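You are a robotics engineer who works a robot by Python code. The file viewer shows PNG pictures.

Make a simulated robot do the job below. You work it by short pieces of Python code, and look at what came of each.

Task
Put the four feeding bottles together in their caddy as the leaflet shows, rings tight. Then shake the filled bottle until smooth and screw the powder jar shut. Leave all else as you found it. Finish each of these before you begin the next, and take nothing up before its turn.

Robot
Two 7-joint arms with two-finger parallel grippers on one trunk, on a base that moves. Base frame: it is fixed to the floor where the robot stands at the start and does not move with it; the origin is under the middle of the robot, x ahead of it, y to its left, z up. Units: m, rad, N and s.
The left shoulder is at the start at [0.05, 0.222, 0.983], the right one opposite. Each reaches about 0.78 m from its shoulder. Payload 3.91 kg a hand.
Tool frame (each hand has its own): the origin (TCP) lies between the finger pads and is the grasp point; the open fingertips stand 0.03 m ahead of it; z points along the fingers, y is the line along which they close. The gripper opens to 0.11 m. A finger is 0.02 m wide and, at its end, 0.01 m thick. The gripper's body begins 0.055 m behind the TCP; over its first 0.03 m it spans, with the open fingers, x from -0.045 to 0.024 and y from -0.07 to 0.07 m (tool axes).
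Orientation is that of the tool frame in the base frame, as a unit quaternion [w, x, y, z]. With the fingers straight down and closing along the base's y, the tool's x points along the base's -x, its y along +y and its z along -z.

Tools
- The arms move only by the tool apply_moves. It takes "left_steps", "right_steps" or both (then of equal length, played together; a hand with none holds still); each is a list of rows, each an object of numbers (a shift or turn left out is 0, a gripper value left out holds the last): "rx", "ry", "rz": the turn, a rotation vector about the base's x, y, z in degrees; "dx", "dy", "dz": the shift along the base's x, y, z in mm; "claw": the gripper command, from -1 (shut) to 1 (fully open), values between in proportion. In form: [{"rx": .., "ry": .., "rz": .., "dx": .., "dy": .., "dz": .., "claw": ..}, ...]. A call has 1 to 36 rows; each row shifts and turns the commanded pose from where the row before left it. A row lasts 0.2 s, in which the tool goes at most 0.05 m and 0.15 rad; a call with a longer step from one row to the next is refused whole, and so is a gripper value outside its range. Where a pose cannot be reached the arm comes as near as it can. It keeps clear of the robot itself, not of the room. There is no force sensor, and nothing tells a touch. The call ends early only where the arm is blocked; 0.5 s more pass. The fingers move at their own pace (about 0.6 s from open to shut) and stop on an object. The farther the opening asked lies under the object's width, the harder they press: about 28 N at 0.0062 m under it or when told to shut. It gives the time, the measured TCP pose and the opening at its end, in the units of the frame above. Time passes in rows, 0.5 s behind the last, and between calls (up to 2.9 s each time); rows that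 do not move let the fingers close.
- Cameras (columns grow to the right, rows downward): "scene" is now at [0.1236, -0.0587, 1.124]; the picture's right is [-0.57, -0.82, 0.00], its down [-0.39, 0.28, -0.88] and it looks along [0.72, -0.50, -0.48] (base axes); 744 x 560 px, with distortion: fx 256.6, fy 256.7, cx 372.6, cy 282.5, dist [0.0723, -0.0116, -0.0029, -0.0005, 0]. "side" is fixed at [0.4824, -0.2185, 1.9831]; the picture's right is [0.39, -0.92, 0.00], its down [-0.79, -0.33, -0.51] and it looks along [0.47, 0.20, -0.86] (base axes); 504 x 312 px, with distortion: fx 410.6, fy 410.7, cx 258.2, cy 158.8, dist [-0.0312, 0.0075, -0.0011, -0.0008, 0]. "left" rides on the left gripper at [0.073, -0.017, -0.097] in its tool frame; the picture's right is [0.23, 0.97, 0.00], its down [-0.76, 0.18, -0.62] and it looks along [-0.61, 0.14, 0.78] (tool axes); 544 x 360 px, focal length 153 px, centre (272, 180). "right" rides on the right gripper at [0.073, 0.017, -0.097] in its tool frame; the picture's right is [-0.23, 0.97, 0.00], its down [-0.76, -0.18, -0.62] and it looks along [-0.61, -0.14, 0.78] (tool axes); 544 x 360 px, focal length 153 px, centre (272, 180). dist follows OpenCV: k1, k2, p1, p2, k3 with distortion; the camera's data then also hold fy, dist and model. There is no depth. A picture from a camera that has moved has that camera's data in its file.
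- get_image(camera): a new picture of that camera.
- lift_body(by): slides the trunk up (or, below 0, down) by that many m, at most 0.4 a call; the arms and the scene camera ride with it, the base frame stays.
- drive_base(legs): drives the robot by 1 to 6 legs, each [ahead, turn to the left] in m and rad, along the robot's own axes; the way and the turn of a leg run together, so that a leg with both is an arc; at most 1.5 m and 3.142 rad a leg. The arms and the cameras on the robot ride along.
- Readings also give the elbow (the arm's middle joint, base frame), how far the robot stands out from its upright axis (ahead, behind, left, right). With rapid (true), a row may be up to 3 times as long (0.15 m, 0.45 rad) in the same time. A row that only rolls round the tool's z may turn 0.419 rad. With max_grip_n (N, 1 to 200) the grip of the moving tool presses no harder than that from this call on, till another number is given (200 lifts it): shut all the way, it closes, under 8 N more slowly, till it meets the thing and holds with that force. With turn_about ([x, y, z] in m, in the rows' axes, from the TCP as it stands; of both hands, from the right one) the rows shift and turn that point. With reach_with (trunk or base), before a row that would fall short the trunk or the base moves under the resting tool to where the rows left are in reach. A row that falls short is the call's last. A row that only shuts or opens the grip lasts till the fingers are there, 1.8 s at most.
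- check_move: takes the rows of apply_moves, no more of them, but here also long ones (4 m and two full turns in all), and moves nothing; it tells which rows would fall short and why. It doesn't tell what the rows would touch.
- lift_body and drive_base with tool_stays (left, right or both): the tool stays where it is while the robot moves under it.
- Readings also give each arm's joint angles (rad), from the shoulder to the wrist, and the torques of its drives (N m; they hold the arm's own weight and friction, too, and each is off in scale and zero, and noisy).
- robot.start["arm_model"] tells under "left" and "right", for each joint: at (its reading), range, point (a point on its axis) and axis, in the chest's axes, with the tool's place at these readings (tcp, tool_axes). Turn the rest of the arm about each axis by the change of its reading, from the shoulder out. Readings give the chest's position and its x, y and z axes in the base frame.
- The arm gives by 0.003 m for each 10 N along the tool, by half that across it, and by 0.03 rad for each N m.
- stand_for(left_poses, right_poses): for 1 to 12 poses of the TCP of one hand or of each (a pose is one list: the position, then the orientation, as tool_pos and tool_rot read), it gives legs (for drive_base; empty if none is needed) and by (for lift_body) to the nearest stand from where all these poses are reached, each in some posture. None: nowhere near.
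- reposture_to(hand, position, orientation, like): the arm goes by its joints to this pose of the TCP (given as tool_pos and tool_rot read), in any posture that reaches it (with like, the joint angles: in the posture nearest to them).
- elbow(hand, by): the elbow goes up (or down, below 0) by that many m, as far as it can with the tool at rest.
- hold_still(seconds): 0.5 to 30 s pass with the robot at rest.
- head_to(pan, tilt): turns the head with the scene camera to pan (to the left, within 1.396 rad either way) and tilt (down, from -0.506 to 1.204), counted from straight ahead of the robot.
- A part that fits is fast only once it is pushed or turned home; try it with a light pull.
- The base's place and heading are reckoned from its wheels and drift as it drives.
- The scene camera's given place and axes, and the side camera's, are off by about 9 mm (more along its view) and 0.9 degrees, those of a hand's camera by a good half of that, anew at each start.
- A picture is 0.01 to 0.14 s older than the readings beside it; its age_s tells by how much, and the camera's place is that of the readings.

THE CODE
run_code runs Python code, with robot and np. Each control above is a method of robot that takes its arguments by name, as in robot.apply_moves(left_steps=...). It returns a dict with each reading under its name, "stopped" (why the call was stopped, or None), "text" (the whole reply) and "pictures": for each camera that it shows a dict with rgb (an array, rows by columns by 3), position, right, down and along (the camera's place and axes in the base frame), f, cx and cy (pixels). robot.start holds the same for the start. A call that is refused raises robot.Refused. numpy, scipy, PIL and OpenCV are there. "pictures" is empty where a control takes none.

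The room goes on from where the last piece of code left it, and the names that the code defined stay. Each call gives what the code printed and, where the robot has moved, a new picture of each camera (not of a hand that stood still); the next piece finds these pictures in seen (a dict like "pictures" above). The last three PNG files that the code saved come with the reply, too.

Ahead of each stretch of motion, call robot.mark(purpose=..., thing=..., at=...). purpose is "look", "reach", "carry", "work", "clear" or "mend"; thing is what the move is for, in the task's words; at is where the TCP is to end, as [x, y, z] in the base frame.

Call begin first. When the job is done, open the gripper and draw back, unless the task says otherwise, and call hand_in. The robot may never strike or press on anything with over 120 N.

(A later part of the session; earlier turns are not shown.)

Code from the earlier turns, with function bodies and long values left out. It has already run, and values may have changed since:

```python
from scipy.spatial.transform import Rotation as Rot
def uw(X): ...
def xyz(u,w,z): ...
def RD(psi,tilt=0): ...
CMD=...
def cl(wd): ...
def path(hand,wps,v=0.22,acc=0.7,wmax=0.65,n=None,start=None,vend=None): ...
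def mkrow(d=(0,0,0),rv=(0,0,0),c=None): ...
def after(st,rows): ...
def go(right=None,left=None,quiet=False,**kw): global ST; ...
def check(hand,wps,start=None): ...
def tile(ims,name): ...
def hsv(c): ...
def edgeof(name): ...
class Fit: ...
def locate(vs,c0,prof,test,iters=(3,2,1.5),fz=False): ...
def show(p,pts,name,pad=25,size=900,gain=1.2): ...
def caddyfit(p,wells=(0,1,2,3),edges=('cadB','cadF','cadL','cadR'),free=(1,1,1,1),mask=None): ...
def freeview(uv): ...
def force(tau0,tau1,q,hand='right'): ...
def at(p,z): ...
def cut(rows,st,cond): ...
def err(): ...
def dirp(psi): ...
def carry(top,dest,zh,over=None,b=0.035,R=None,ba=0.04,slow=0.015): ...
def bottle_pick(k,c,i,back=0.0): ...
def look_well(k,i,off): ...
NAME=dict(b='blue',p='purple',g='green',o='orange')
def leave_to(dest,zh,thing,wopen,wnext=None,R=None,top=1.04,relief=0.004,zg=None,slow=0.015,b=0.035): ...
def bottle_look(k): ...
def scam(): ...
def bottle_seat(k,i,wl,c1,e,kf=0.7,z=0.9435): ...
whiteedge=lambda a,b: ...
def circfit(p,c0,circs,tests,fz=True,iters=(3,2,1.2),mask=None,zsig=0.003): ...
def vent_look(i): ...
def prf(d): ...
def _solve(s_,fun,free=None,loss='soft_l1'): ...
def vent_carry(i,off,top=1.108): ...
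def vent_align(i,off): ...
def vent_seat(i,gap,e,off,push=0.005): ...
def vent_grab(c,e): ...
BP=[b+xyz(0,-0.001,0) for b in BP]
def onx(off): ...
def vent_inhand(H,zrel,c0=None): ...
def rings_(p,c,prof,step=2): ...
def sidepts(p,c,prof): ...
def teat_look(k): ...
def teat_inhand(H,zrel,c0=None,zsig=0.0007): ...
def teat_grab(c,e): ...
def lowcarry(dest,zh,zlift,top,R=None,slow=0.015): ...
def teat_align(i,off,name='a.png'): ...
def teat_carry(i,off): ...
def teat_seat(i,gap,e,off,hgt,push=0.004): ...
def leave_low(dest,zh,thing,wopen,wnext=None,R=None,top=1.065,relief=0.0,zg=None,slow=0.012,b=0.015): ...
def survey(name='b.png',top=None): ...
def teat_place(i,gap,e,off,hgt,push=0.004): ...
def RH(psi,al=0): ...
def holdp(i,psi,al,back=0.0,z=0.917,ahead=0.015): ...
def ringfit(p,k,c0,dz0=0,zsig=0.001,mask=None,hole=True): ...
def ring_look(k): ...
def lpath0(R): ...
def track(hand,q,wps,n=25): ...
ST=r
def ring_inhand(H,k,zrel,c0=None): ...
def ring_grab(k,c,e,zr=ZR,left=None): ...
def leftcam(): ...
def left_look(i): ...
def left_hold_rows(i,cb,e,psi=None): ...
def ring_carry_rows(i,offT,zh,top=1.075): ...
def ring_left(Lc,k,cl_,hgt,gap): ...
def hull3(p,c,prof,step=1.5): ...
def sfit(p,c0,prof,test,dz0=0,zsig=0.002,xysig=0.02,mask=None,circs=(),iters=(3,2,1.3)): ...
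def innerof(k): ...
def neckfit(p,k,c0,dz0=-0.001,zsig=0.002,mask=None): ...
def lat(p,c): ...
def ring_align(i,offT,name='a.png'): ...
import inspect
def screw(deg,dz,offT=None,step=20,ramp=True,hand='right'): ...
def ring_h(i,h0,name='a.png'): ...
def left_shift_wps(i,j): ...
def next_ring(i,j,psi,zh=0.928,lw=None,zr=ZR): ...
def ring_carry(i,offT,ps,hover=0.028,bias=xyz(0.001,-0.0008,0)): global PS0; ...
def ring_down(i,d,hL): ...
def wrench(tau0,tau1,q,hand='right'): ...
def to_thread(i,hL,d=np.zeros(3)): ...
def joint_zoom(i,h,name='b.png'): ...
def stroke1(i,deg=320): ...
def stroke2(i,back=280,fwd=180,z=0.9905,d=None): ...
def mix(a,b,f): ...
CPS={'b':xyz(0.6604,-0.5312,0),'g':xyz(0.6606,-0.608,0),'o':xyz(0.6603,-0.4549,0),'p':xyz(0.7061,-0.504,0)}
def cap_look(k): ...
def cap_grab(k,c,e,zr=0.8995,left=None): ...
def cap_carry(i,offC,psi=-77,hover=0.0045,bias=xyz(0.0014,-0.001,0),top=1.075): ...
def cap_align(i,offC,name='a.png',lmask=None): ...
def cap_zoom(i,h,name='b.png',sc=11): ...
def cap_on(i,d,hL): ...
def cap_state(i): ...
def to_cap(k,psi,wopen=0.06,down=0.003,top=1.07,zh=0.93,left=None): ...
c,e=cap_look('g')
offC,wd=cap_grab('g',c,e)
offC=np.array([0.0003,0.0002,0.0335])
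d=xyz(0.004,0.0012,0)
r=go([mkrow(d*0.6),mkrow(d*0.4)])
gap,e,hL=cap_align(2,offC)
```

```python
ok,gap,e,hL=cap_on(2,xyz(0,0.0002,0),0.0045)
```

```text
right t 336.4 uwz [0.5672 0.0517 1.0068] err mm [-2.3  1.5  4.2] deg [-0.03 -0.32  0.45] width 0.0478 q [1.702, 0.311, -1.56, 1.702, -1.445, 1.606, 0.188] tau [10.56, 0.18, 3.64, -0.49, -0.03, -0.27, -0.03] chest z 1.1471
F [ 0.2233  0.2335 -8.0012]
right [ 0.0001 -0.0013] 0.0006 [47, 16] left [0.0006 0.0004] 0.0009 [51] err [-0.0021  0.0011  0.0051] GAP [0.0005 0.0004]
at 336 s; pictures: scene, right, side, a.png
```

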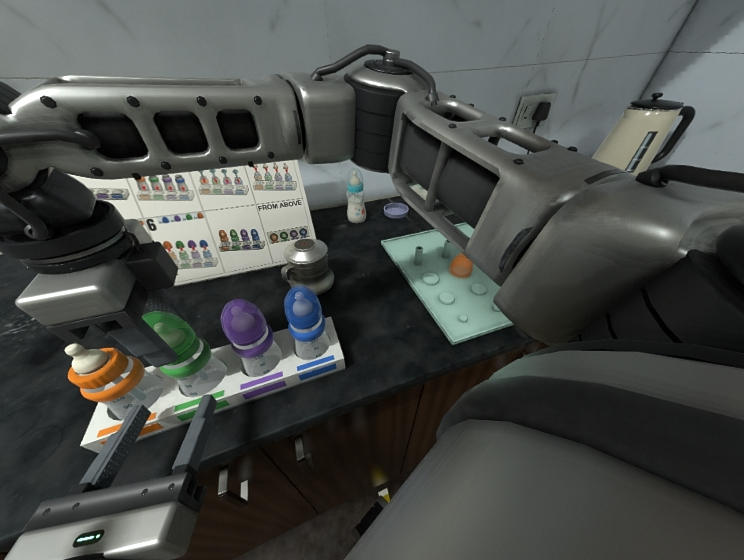

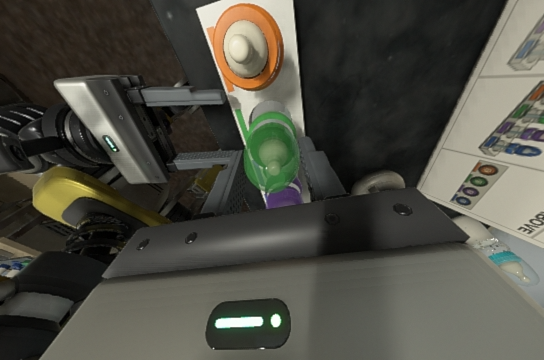

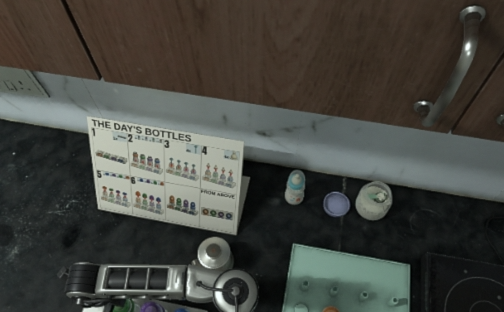

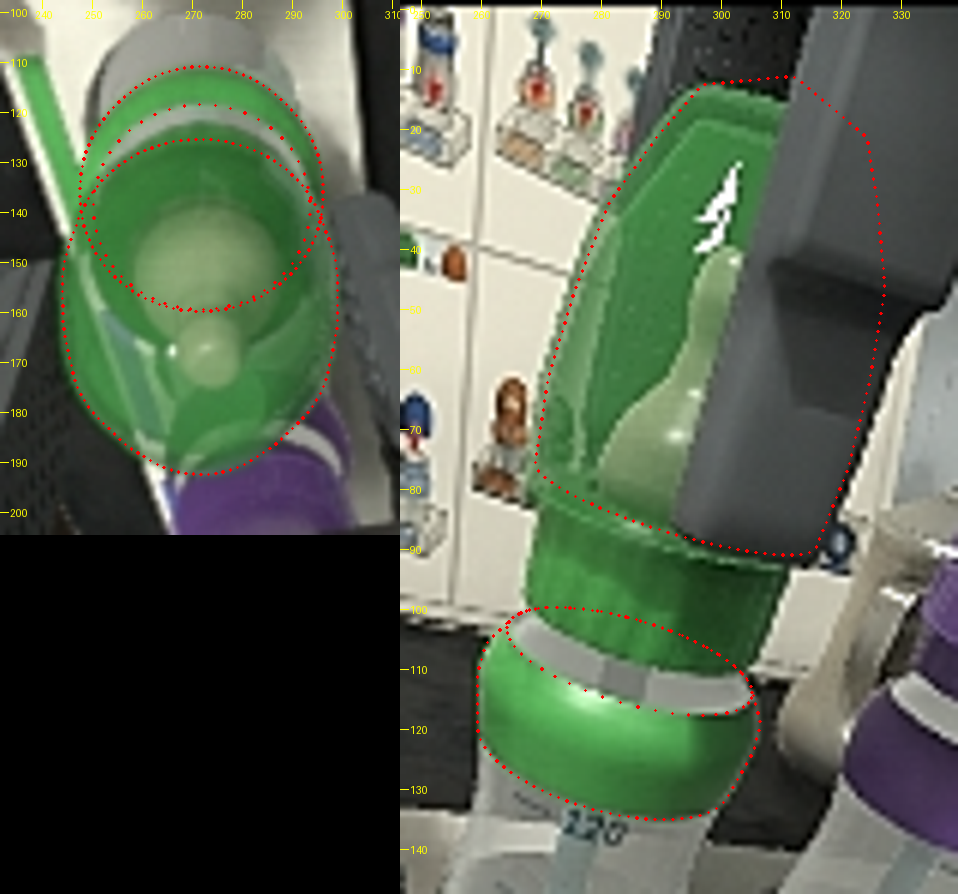

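```python
robot.mark(purpose='mend',thing='green cap',at=CMD['right'][0].tolist())
r=go([mkrow((0,0,0.0035)),mkrow(xyz(0.0009,-0.0003,0.0015))]);tau0=r['right_joint torques']
gap,e,hL=cap_align(2,offC);cap_zoom(2,0.001)
```

```text
right t 337.3 uwz [0.5665 0.0509 1.0078] err mm [-3.9  1.   0.2] deg [0.02 0.16 0.52] width 0.0478 q [1.703, 0.314, -1.557, 1.696, -1.438, 1.609, 0.182] tau [14.0, 0.93, 6.41, -0.8, 0.09, 0.1, -0.03] chest z 1.1469
right [-0.0019 -0.0008] 0.0014 [44, 17] left [ 0.0022 -0.0005] 0.0009 [56] err [-0.0019  0.0008  0.001 ] GAP [-0.0015  0.0007]
at 337 s; pictures: scene, side, a.png, b.png
```

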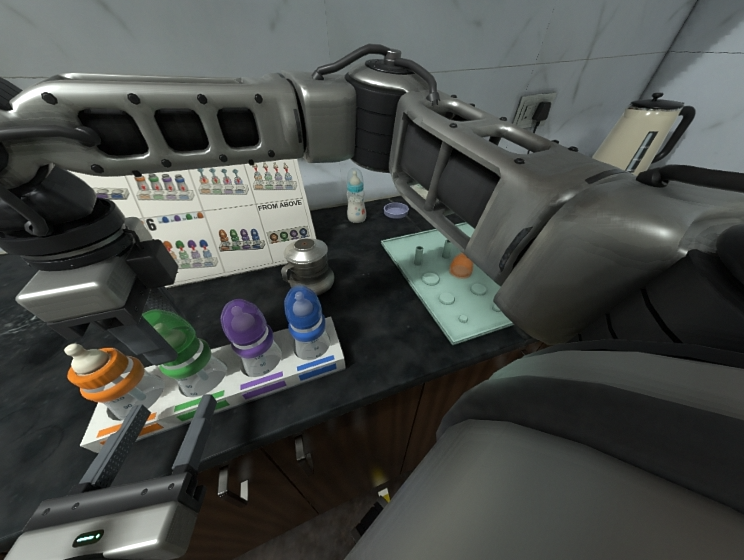

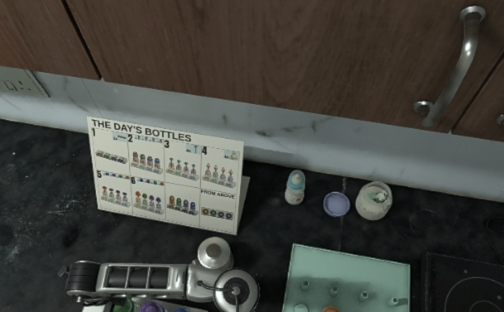

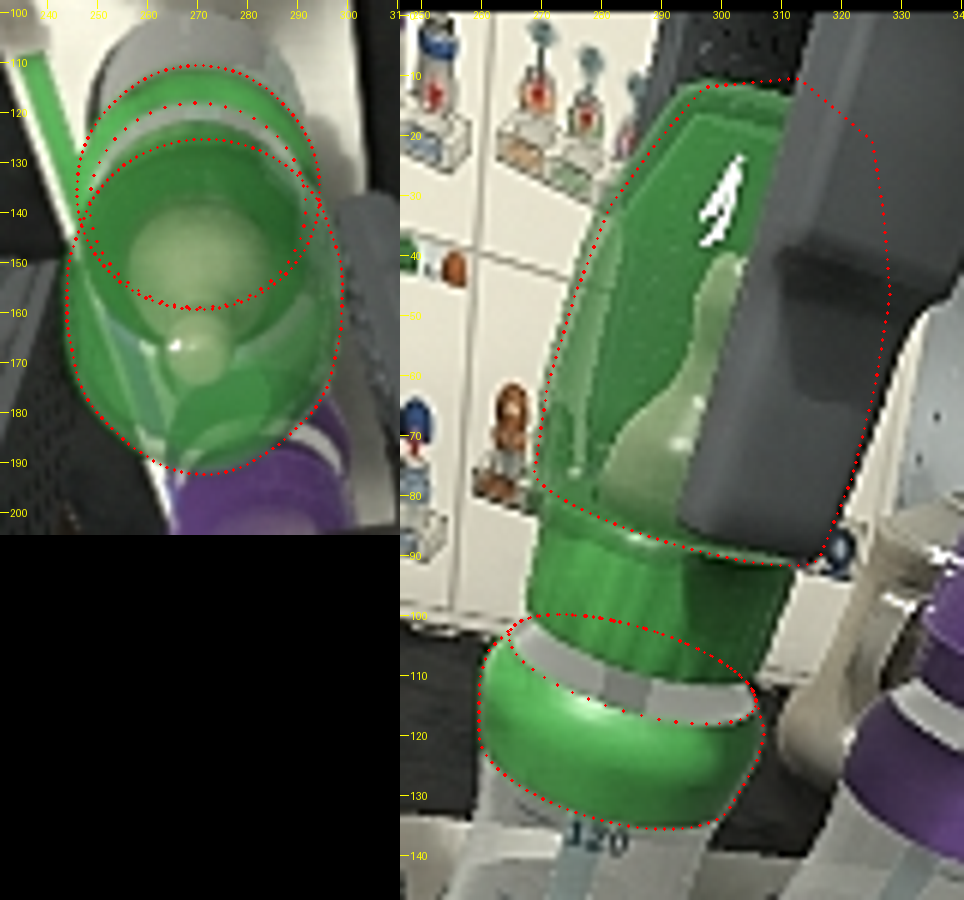

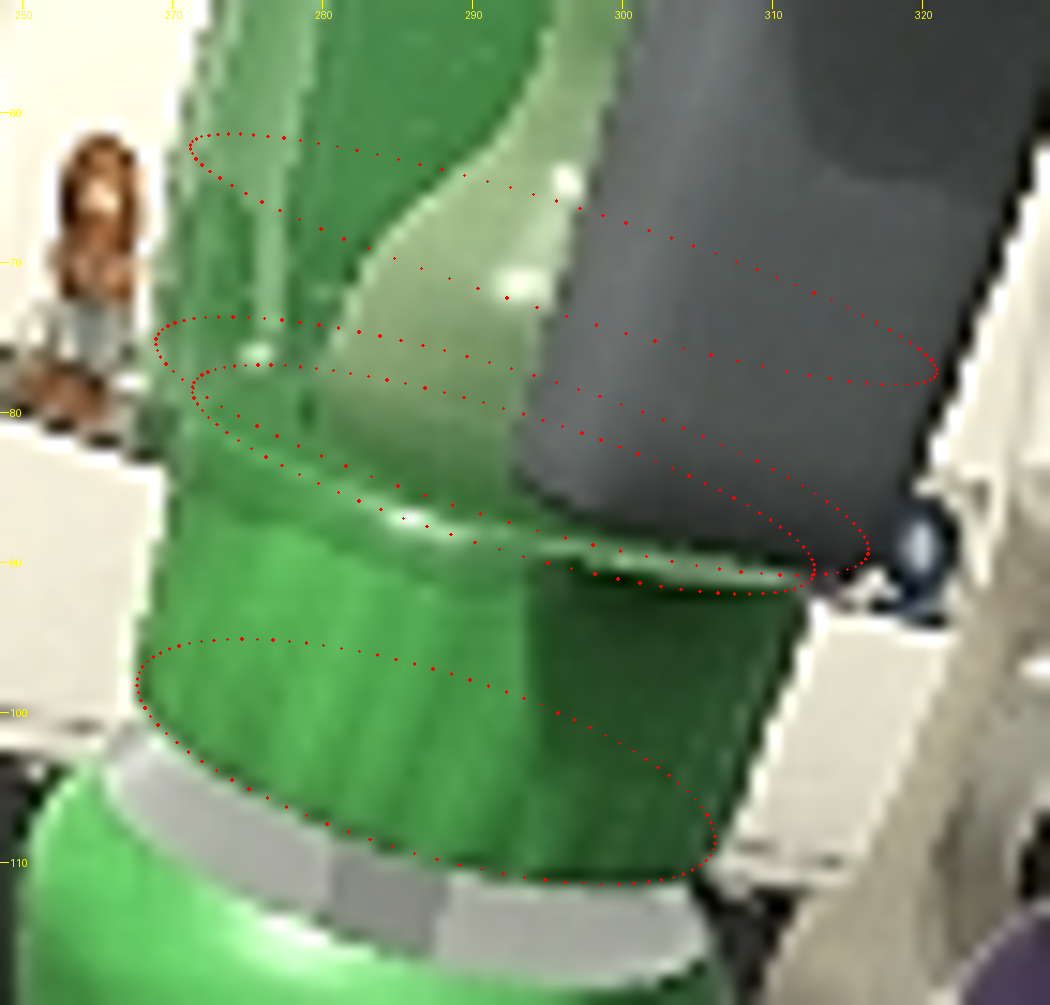

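```python
robot.mark(purpose='carry',thing='green cap',at=(CMD['right'][0]-[0,0,0.011]).tolist())
r=go([mkrow(xyz(-0.0009,-0.001,0))])
ok,gap,e,hL=cap_on(2,xyz(0,0,0),0.001)
```

```text
right t 337.7 uwz [0.5671 0.0498 1.0081] err mm [-2.4  0.9  0.5] deg [0.02 0.16 0.45] width 0.0478 q [1.703, 0.316, -1.557, 1.703, -1.438, 1.609, 0.187] tau [13.92, 1.21, 6.27, -0.6, 0.01, -0.06, -0.02] chest z 1.147
right t 338.7 uwz [0.5673 0.0501 1.0042] err mm [-2.2  1.1  1.6] deg [0.02 0.16 0.52] width 0.0478 q [1.696, 0.316, -1.562, 1.705, -1.445, 1.602, 0.187] tau [13.14, 1.26, 6.1, -0.96, 0.01, -0.06, -0.08] chest z 1.147
F [ 0.9792 -0.385  -2.1523]
right [-0.0001 -0.0005] -0.0027 [47, 16] left [ 0.0002 -0.0002] -0.0031 [36] err [-0.002   0.002   0.0019] GAP [-0.0001 -0.0001]
right t 339.9 uwz [0.5659 0.051  0.9971] err mm [-3.5  2.1  9.5] deg [ 0.56 -0.14  0.45] width 0.0478 q [1.681, 0.323, -1.569, 1.716, -1.466, 1.583, 0.192] tau [6.4, -0.59, -0.18, 0.44, 0.14, -0.02, 0.02] chest z 1.1467
F [ -2.3858   1.2654 -21.6791]
right [-0.0001 -0.0004] -0.0092 [47, 12] left [-0.0031  0.0005] -0.0089 [35] err [-0.0028  0.0009  0.0101] GAP [-0.0002 -0.0005]
at 340 s; pictures: scene, right, side, a.png, b.png
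```

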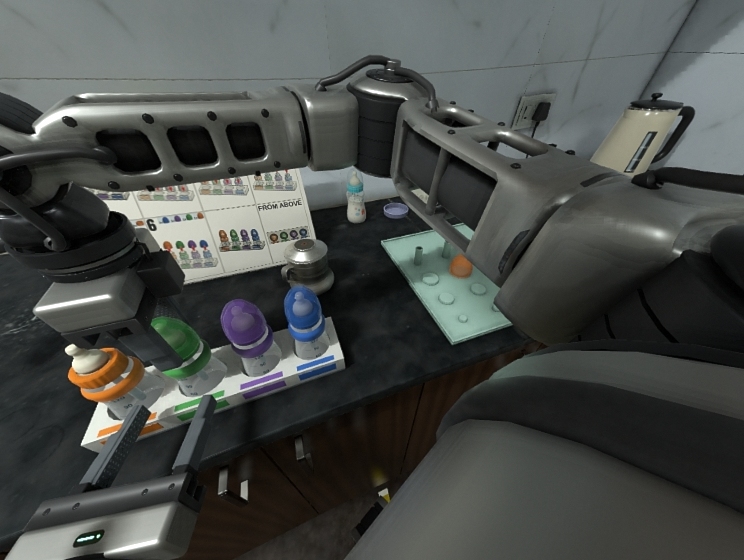

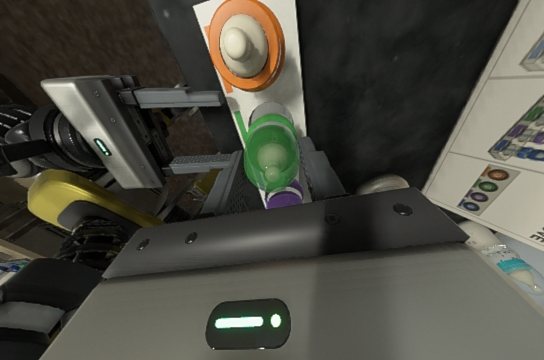

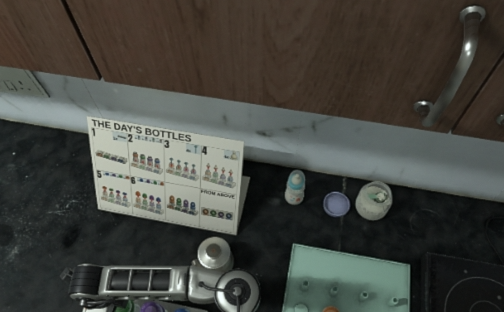

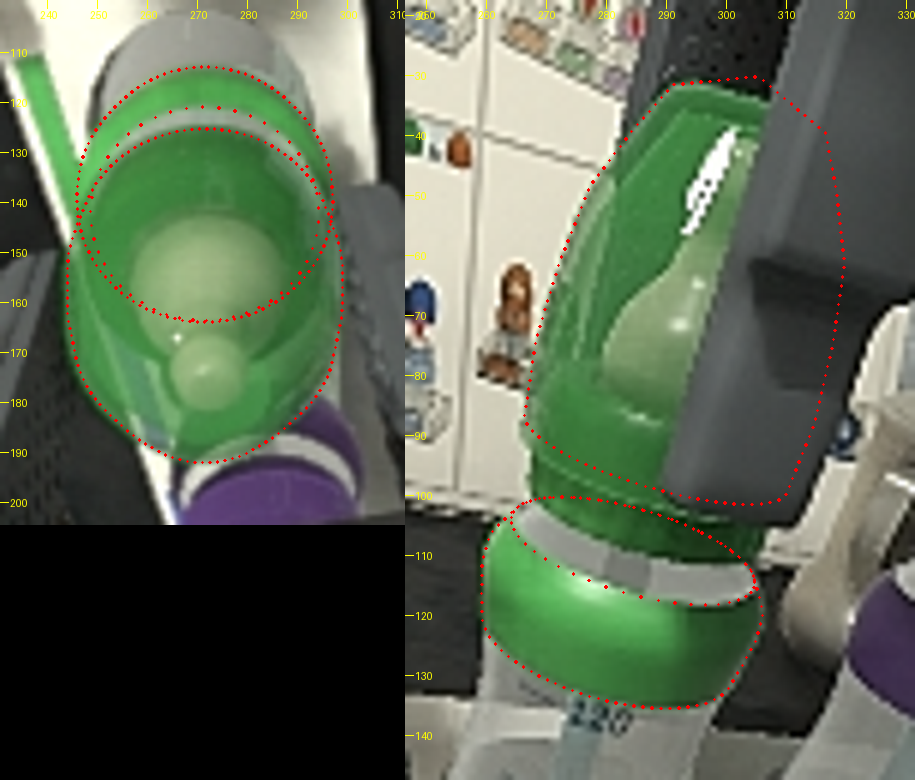

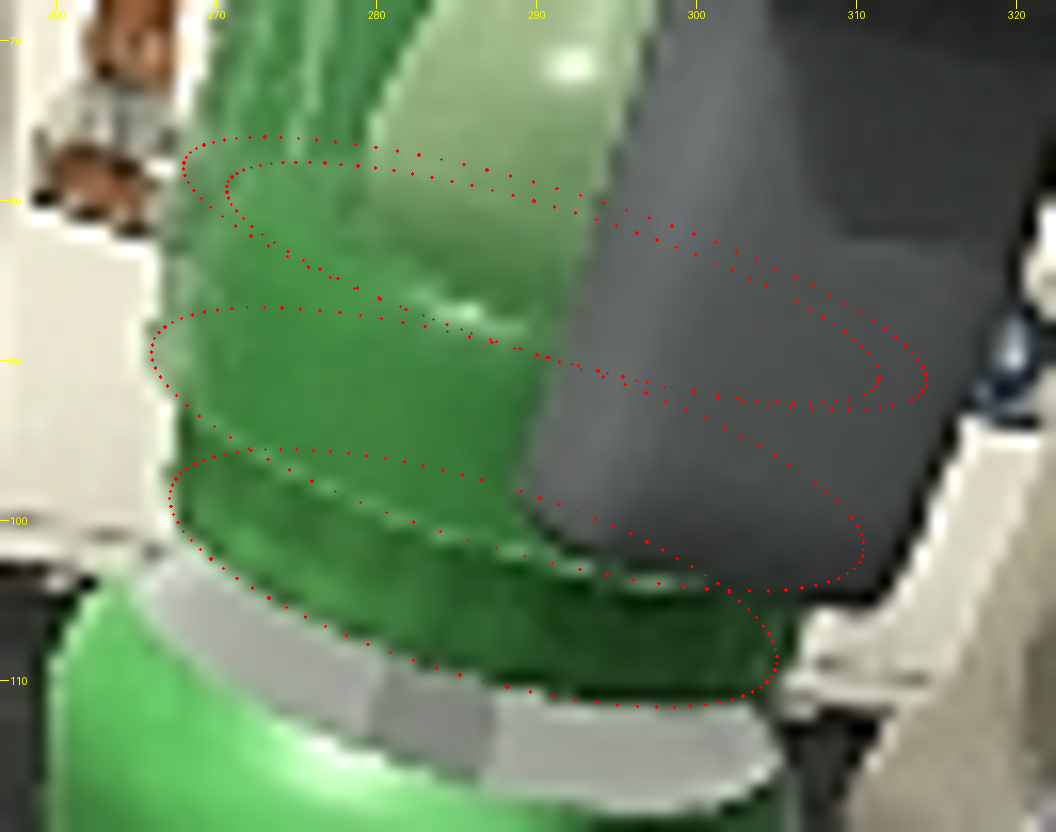

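```python
c0_,im0=cap_state(2)
up=0.0095+0.0014+0.0022
r=go([mkrow((0,0,up*0.4)),mkrow((0,0,up*0.4)),mkrow((0,0,up*0.2))])
c1_,im1=cap_state(2);tile([im0,im1],'a.png')
```

```text
green collar [ 0.5718  0.0498 -0.0018] cap rim under ring top -0.0089 [35]
right t 340.9 uwz [0.565  0.0494 1.0017] err mm [-4.5  0.5  1. ] deg [0.02 0.16 0.45] width 0.0478 q [1.689, 0.318, -1.566, 1.712, -1.452, 1.599, 0.192] tau [13.91, 0.38, 6.35, -0.93, 0.03, 0.03, -0.03] chest z 1.1464
green collar [0.5678 0.0489 0.0017] cap rim under ring top -0.0092 [39]
at 341 s; pictures: scene, right, side, a.png
```

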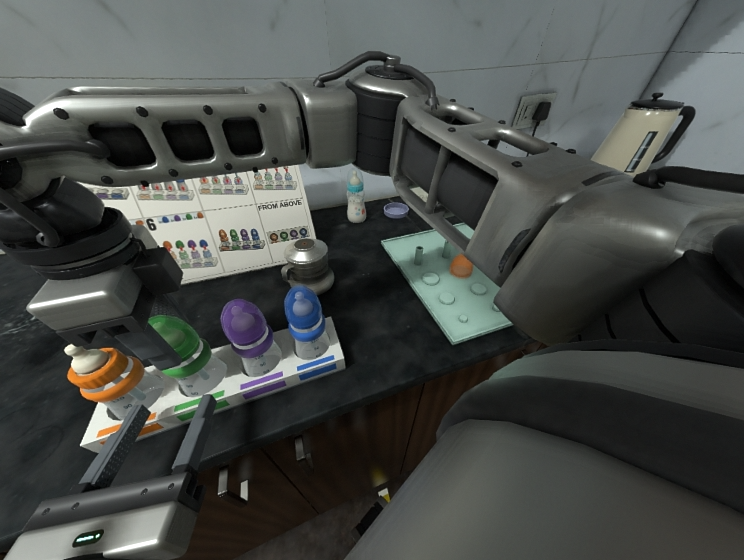

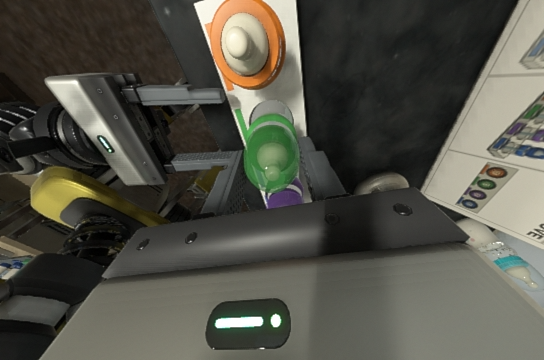

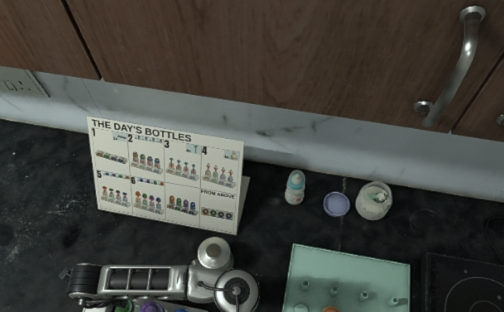

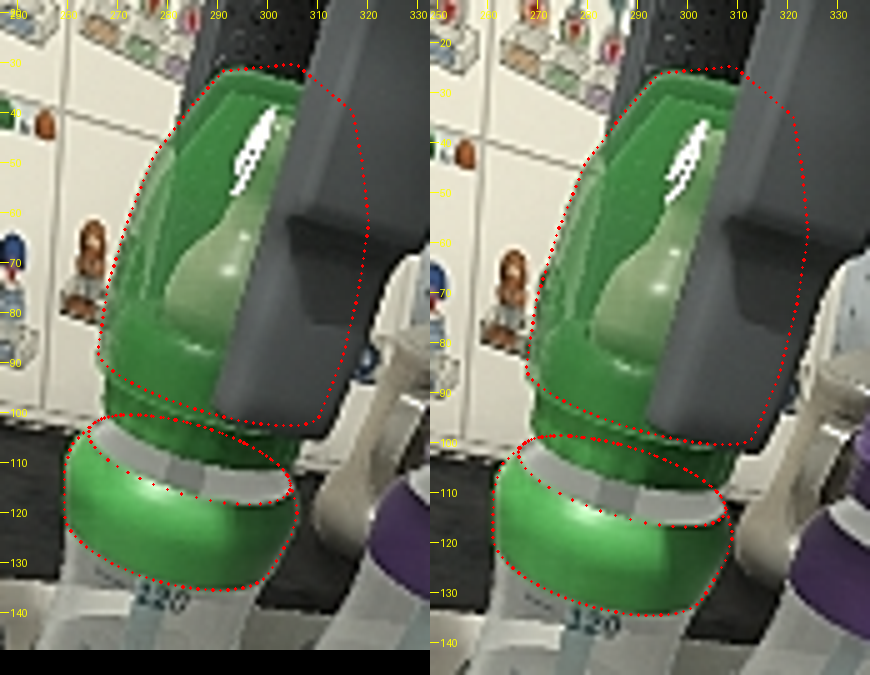

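```python
r=to_cap('o',-72,down=0.004)
c,e=cap_look('o')
Lc=leftcam();cb,pb,nb=neckfit(Lc,'o',BP[3]-Lc['err'],-0.001-Lc['err'][2],zsig=0.001);print(uw(cb+Lc['err']),uw(BP[3]))
```

```text
right t 345.6 uwz [ 0.6595 -0.4537  0.9321] err mm [-1.6  2.   2.1] deg [ 0.01 -0.16  0.33] width 0.0618 q [1.45, 1.737, -1.541, 1.803, -1.573, 1.477, -1.449] tau [4.7, 1.66, 6.09, 0.19, 0.07, 0.05, 0.01] chest z 1.1423
cap [ 0.6611 -0.4561 -0.0006] err [-0.0014  0.0011  0.0013] world [ 0.6597 -0.4551  0.0007] map [ 0.6603 -0.4549  0.    ] [106]
[0.5674 0.1242 0.    ] [0.5663 0.1262 0.    ]
at 346 s; pictures: scene, right, side, a.png
```

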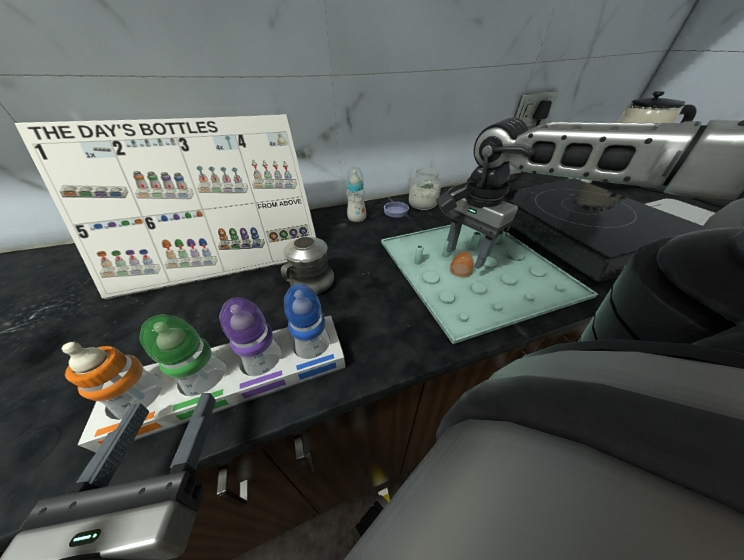

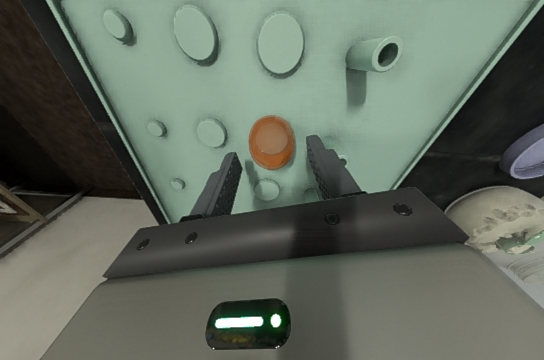

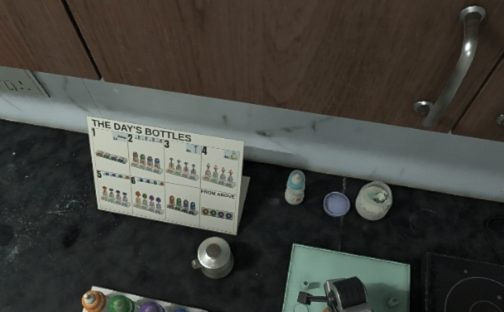

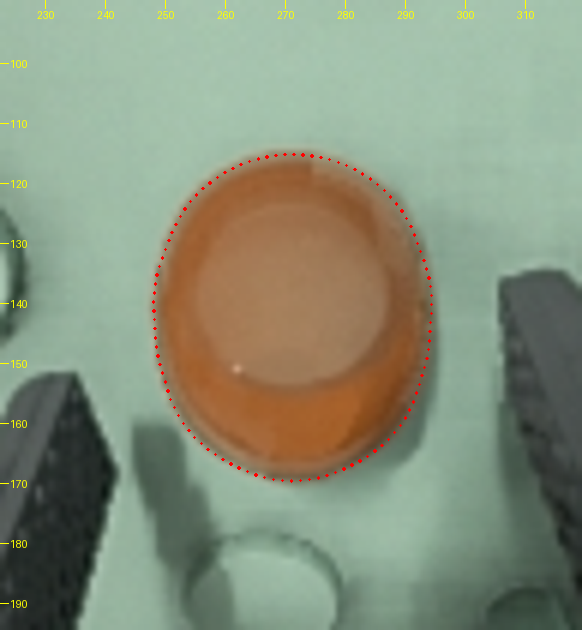

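```python
BP[3]=xyz(0.567,0.1245,0)
offC,wd=cap_grab('o',c,e);print(offC,wd)
if 0.046<wd<0.049:
    dzz=0.0332-offC[2];offC=offC+np.array([-0.56*dzz,0,dzz])
    r=cap_carry(3,offC,psi=-72,hover=0.0045,bias=xyz(0.0018,-0.0012,0));tau0=r['right_joint torques']
    gap,e,hL=cap_align(3,offC);cap_zoom(3,0.004)
```

```text
right t 347.5 uwz [ 0.6571 -0.4554  0.9034] err mm [-3.8  0.6  4.3] deg [ 0.01 -0.16  0.43] width 0.0468 q [1.379, 1.723, -1.599, 1.787, -1.59, 1.347, -1.45] tau [4.41, 2.61, 6.02, -0.1, 0.06, 0.08, -0.05] chest z 1.1513
in hand (rim centre) [-0.0002  0.0018 -0.0343] [70] err [-0.0025 -0.0001  0.0037]
[0.0018 0.0004 0.0343] 0.0468
right t 352.2 uwz [0.5645 0.1224 1.0133] err mm [-4.7  1.5  0.6] deg [ 0.01 -0.16  0.43] width 0.0468 q [1.669, 0.073, -1.527, 1.41, -1.485, 1.635, -0.175] tau [13.87, 0.49, 5.88, -0.81, 0.0, -0.07, -0.09] chest z 1.1529
right [ 0.0017 -0.0006] 0.0067 [51, 18] left [ 0.0021 -0.0033] 0.0074 [9] err [-0.004   0.0016  0.0011] GAP [ 0.002  -0.0032]
at 352 s; pictures: scene, right, side, a.png, b.png
```

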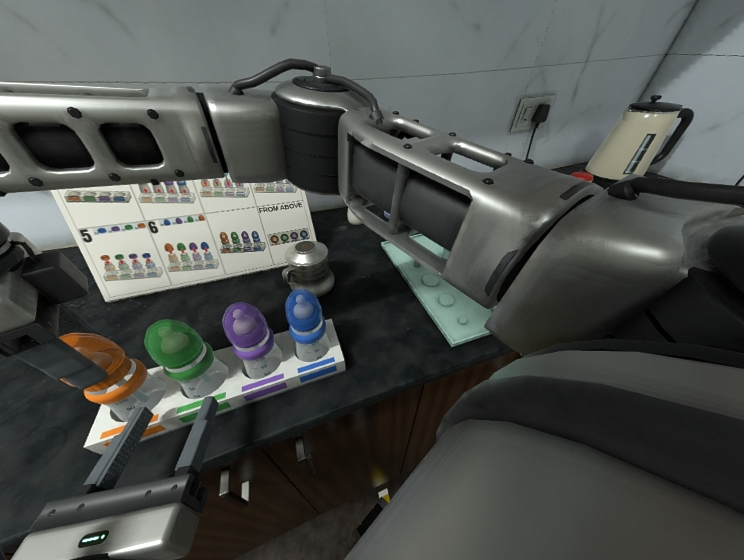

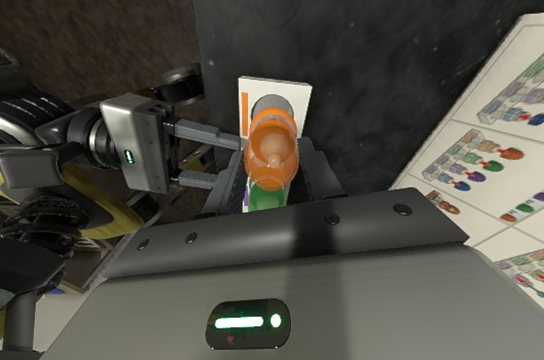

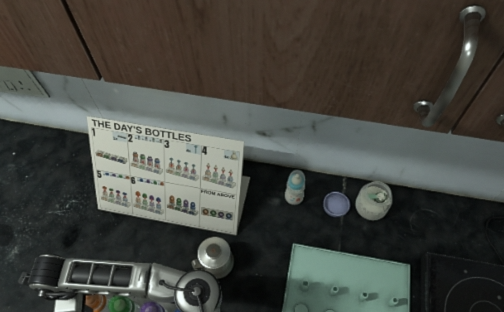

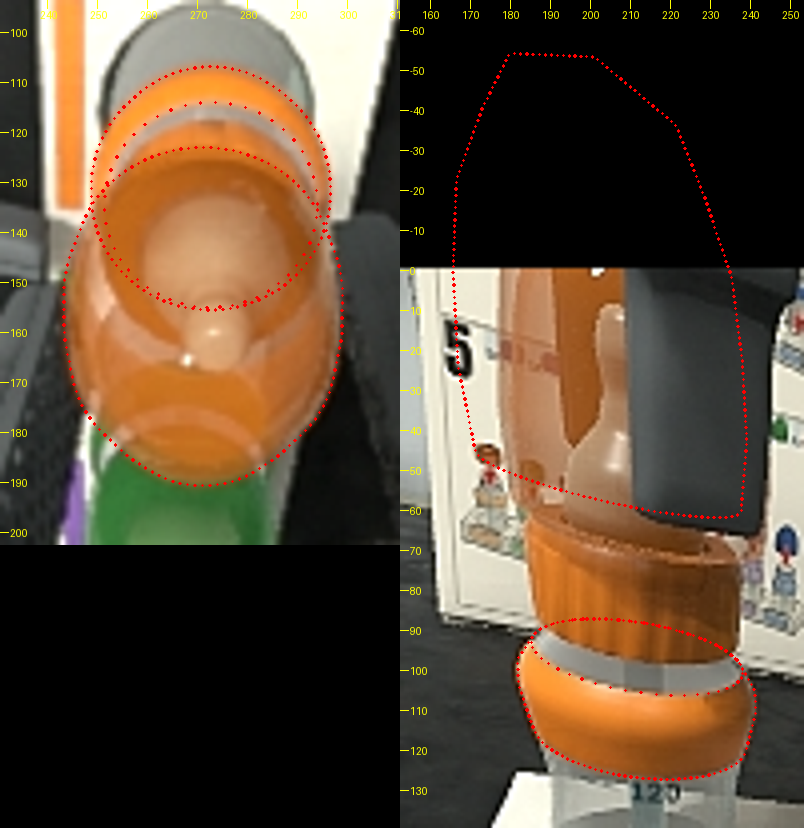

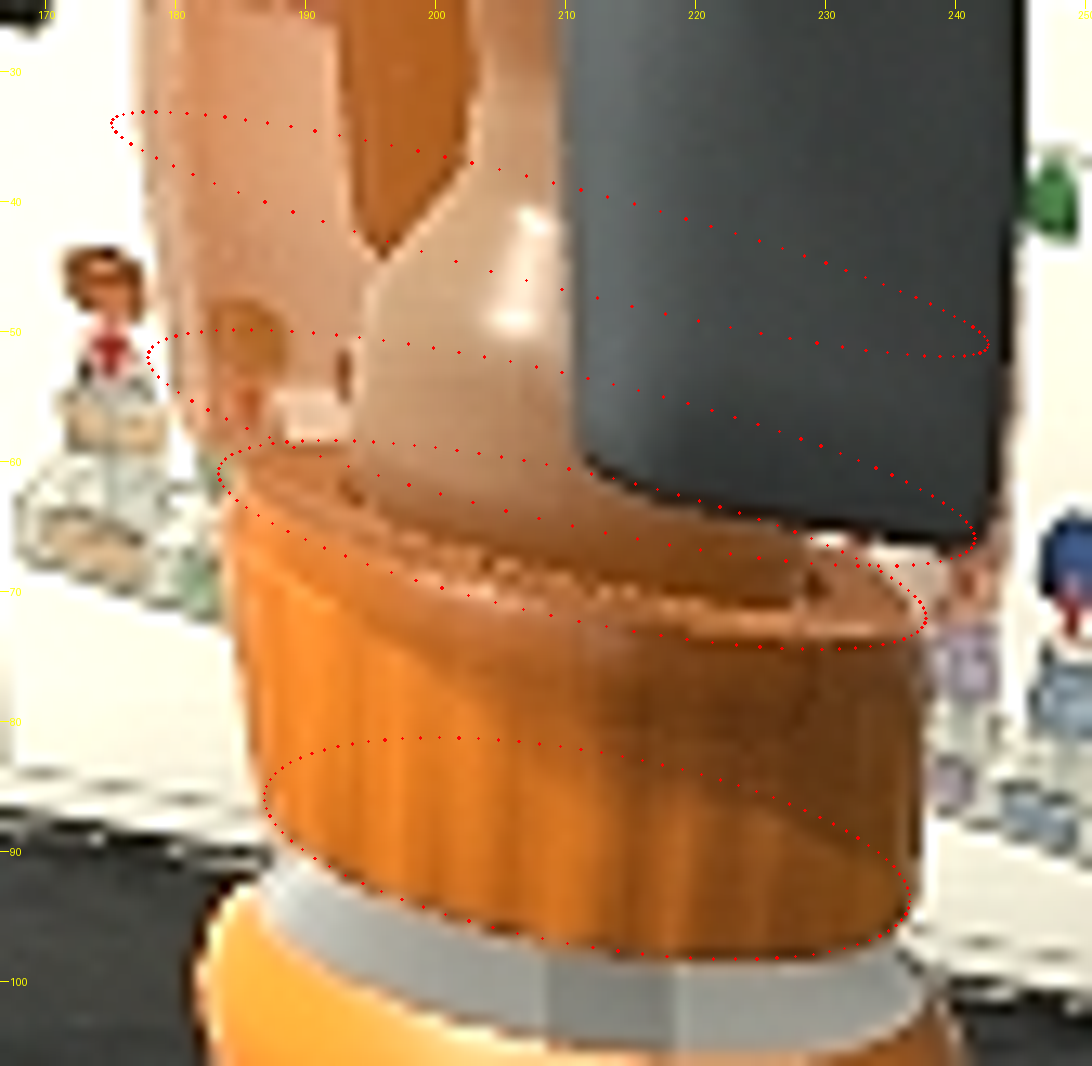

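```python
offC=np.array([0.0011,0.0004,0.0355])
_src=inspect.getsource(cap_align).replace("cr,pr,nr_=sfit(Lc,cl_-gR,CAP,edgeof(k),RT+cl_[2]+hR-CAP[0,1],zsig=0.003,xysig=0.002)","cr,pr,nr_=sfit(Lc,cl_-gR,CAP,capedge(k),RT+cl_[2]+hR-0.002-CAP[0,1],zsig=0.001,xysig=0.001)")
def capedge(k):
    if k!='o': return edgeof(k)
    def f(c):
        h=hsv(c);return (h[...,0]>10)&(h[...,0]<36)&(h[...,1]>0.22)
    return lambda a,b:f(a)&~f(b)
exec(_src)
d=xyz(0.0017,0.0015,0)
r=go([mkrow(d*0.6),mkrow(d*0.4)]);tau0=r['right_joint torques']
gap,e,hL=cap_align(3,offC);cap_zoom(3,0.002)
```

```text
right t 352.8 uwz [0.5676 0.1227 1.0135] err mm [-3.3  0.2  0.8] deg [-0.08 -0.09  0.43] width 0.0468 q [1.669, 0.068, -1.525, 1.396, -1.485, 1.637, -0.185] tau [13.88, 0.5, 5.86, -0.6, 0.0, -0.07, -0.06] chest z 1.1529
right [-0.0012 -0.0009] 0.0049 [49, 17] left [-0.0003  0.0003] 0.0022 [51] err [-0.0031  0.0013  0.0015] GAP [-0.0013  0.0002]
at 353 s; pictures: scene, side, a.png, b.png
```

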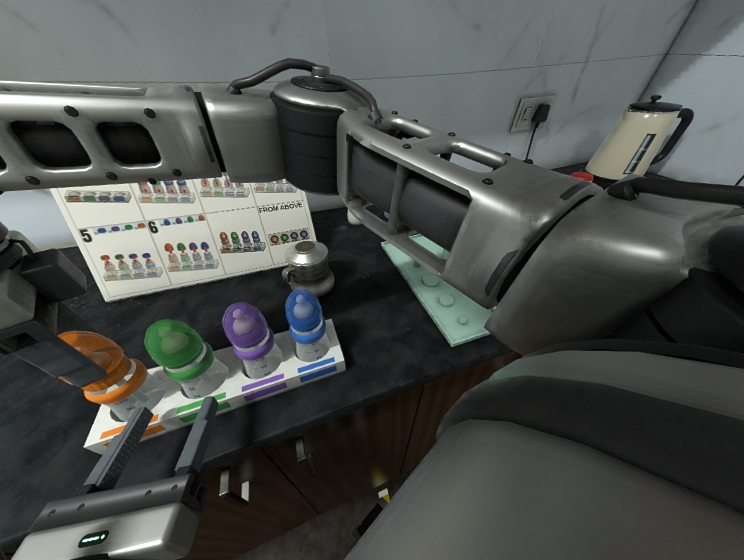

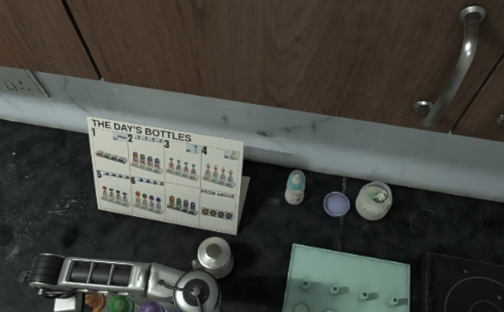

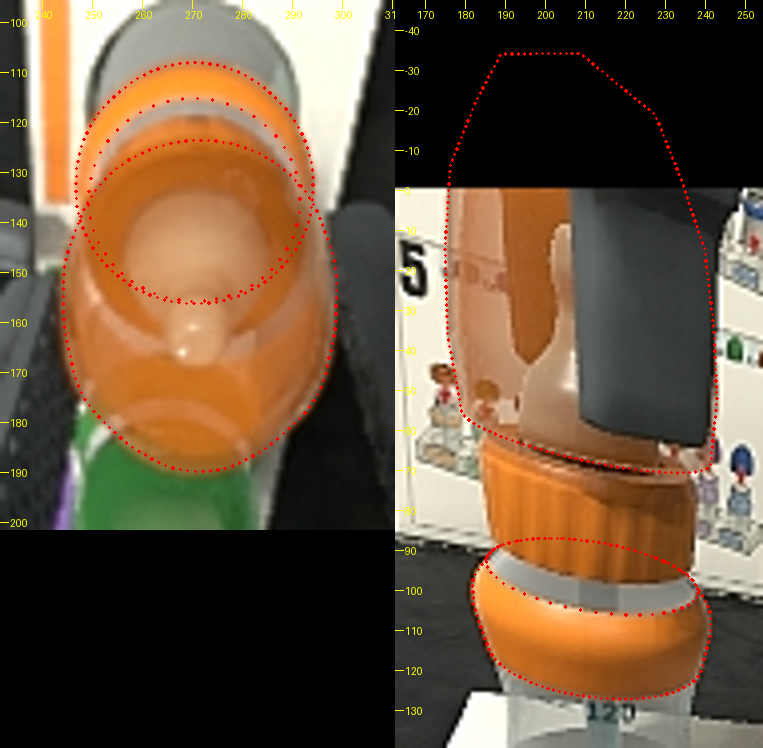

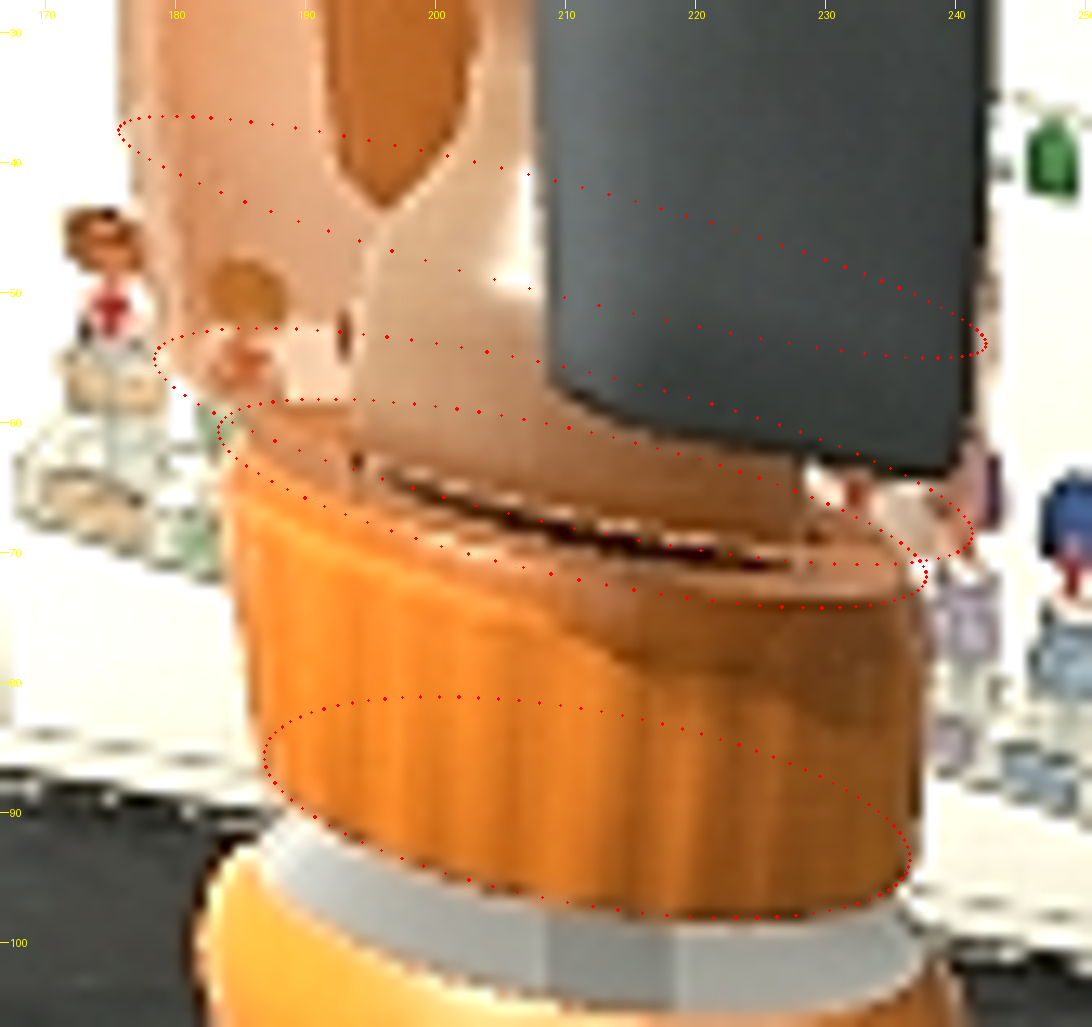

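```python
ok,gap,e,hL=cap_on(3,xyz(-0.0008,0.0001,0),0.0025)
```

```text
right t 353.8 uwz [0.5668 0.1233 1.0071] err mm [-3.2  0.8  0.9] deg [ 0.01 -0.16  0.43] width 0.0468 q [1.658, 0.068, -1.534, 1.4, -1.494, 1.627, -0.183] tau [14.11, 1.36, 5.95, -0.19, -0.04, -0.07, -0.01] chest z 1.1529
F [-1.258  -5.0534  0.0613]
right [-0.0007 -0.0011] -0.0019 [49, 15] left [ 0.0002 -0.0001] -0.0041 [58] err [-0.0028  0.0016  0.001 ] GAP [-0.0007 -0.0003]
right t 355.1 uwz [0.5666 0.1235 0.9992] err mm [-3.1  1.1  7.1] deg [ 0.17 -0.15  0.43] width 0.0468 q [1.646, 0.07, -1.541, 1.4, -1.504, 1.616, -0.183] tau [8.46, 1.29, 1.69, -0.46, -0.2, -0.23, -0.12] chest z 1.1515
F [  0.8611  -3.0959 -14.6389]
right [-0.0007 -0.001 ] -0.0092 [47, 11] left [-0.0015 -0.0007] -0.0105 [60] err [-0.0028  0.001   0.0075] GAP [-0.0007 -0.0006]
at 355 s; pictures: scene, right, side, a.png, b.png
```

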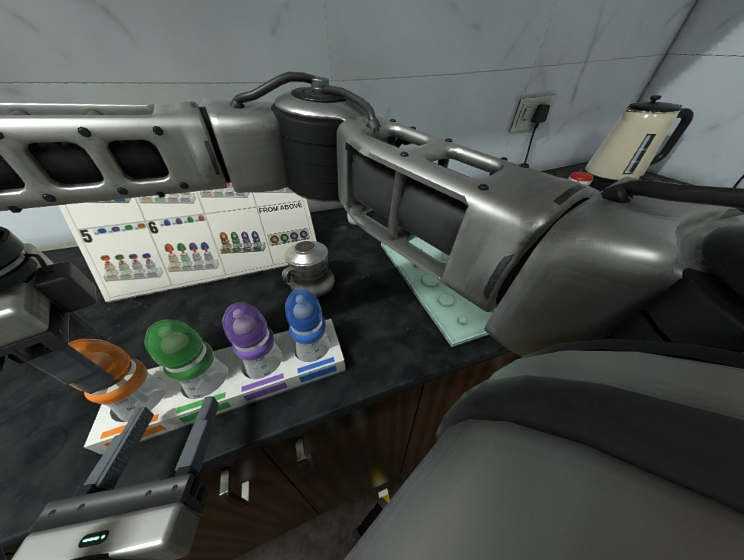

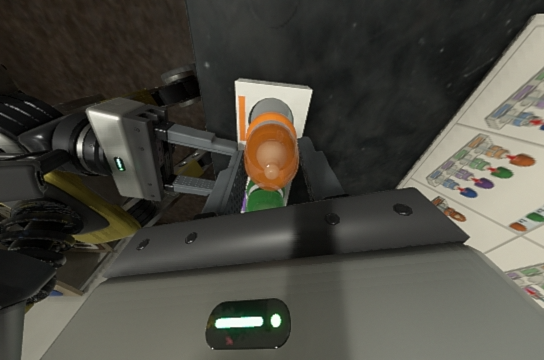

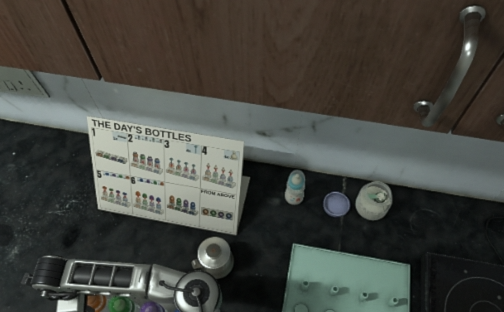

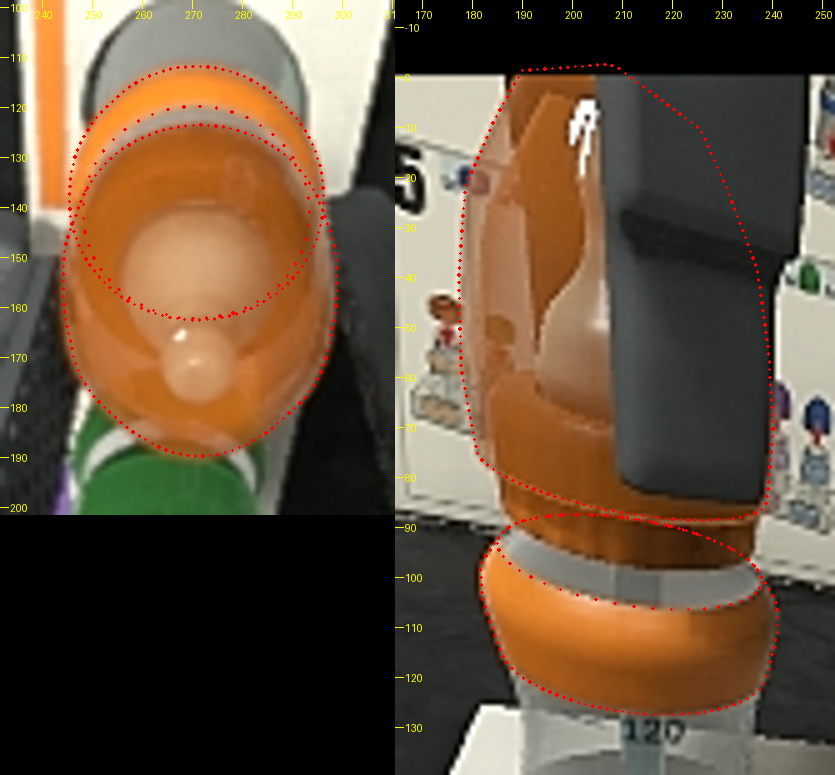

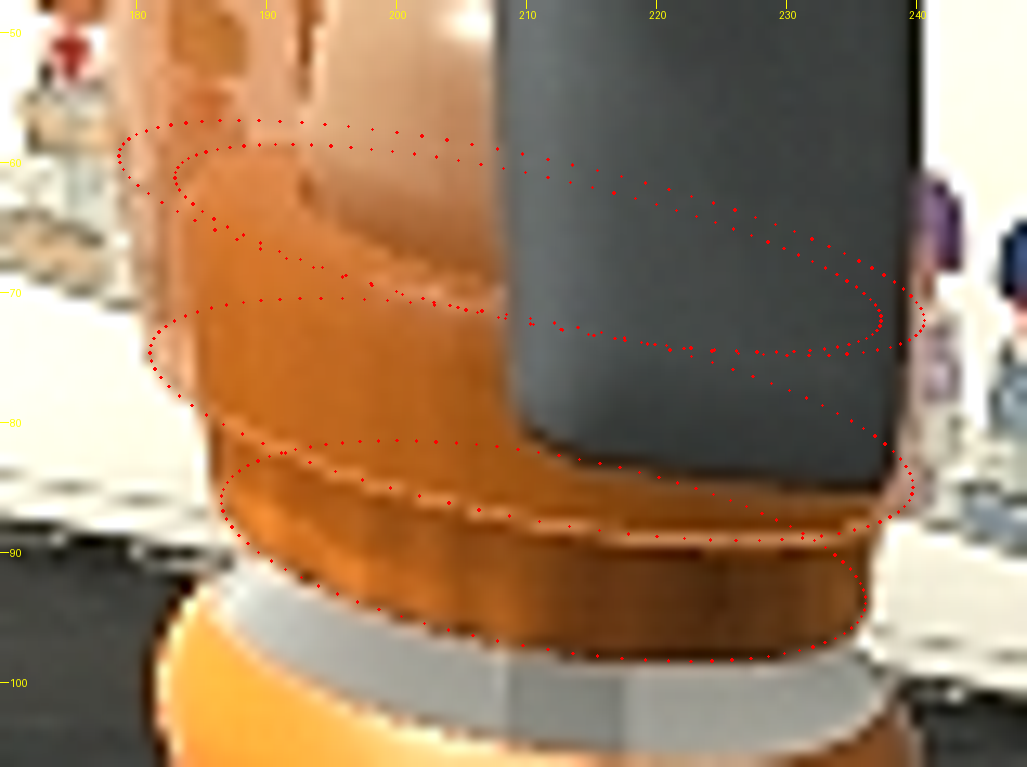

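```python
exec(inspect.getsource(cap_state).replace('CAP,edgeof(k)','CAP,capedge(k)'))
c0_,im0=cap_state(3)
up=0.0066+0.0014+0.0024
r=go([mkrow((0,0,up*0.4)),mkrow((0,0,up*0.4)),mkrow((0,0,up*0.2))])
c1_,im1=cap_state(3);tile([im0,im1],'a.png')
print(ST['text'])
```

```text
orange collar [ 0.568   0.1236 -0.0003] cap rim under ring top -0.0106 [61]
right t 356.0 uwz [0.5655 0.1225 1.003 ] err mm [-4.2  0.1  0.5] deg [ 0.01 -0.16  0.43] width 0.0468 q [1.653, 0.072, -1.538, 1.407, -1.497, 1.621, -0.178] tau [14.7, 1.21, 6.27, -0.25, 0.06, 0.08, 0.0] chest z 1.1526
orange collar [0.568  0.1228 0.0018] cap rim under ring top -0.0092 [65]
t: 356.0
left_tool_pos: [0.4641, 0.1654, 0.9234]
left_tool_rot: [0.004, 0.738, -0.002, 0.675]
left_width: 0.0618
left_joint angles: [0.745, 0.785, -1.763, 2.339, -0.918, -1.077, -1.503]
left_joint torques: [5.78, 2.59, 4.05, 5.06, -0.99, -0.12, 0.1]
left_elbow: [0.1337, 0.4125, 0.9862]
right_tool_pos: [0.5295, 0.2334, 1.003]
right_tool_rot: [0.001, 0.5, 0.866, 0.001]
right_width: 0.0468
right_joint angles: [1.653, 0.072, -1.538, 1.407, -1.497, 1.621, -0.178]
right_joint torques: [14.7, 1.21, 6.27, -0.25, 0.06, 0.08, 0.0]
right_elbow: [0.6071, -0.0434, 1.1753]
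right joints allow a turn about the tool's z of: [3.142, -2.793]
trunk travel left (down, up): [-0.393, 0.089]
robot x, y, heading: [0.1963, -0.0472, 0.574]
stands out: [0.49, 0.293, 0.482, 0.293]
chest position: [0.195, -0.0466, 1.1526]
chest axes: [[0.8381, 0.5456, 0.0], [-0.5456, 0.8381, 0.0], [0.0, 0.0, 1.0]]
head pan, tilt: [-0.721, 0.75]
at 356 s; pictures: scene, right, side, a.png
```

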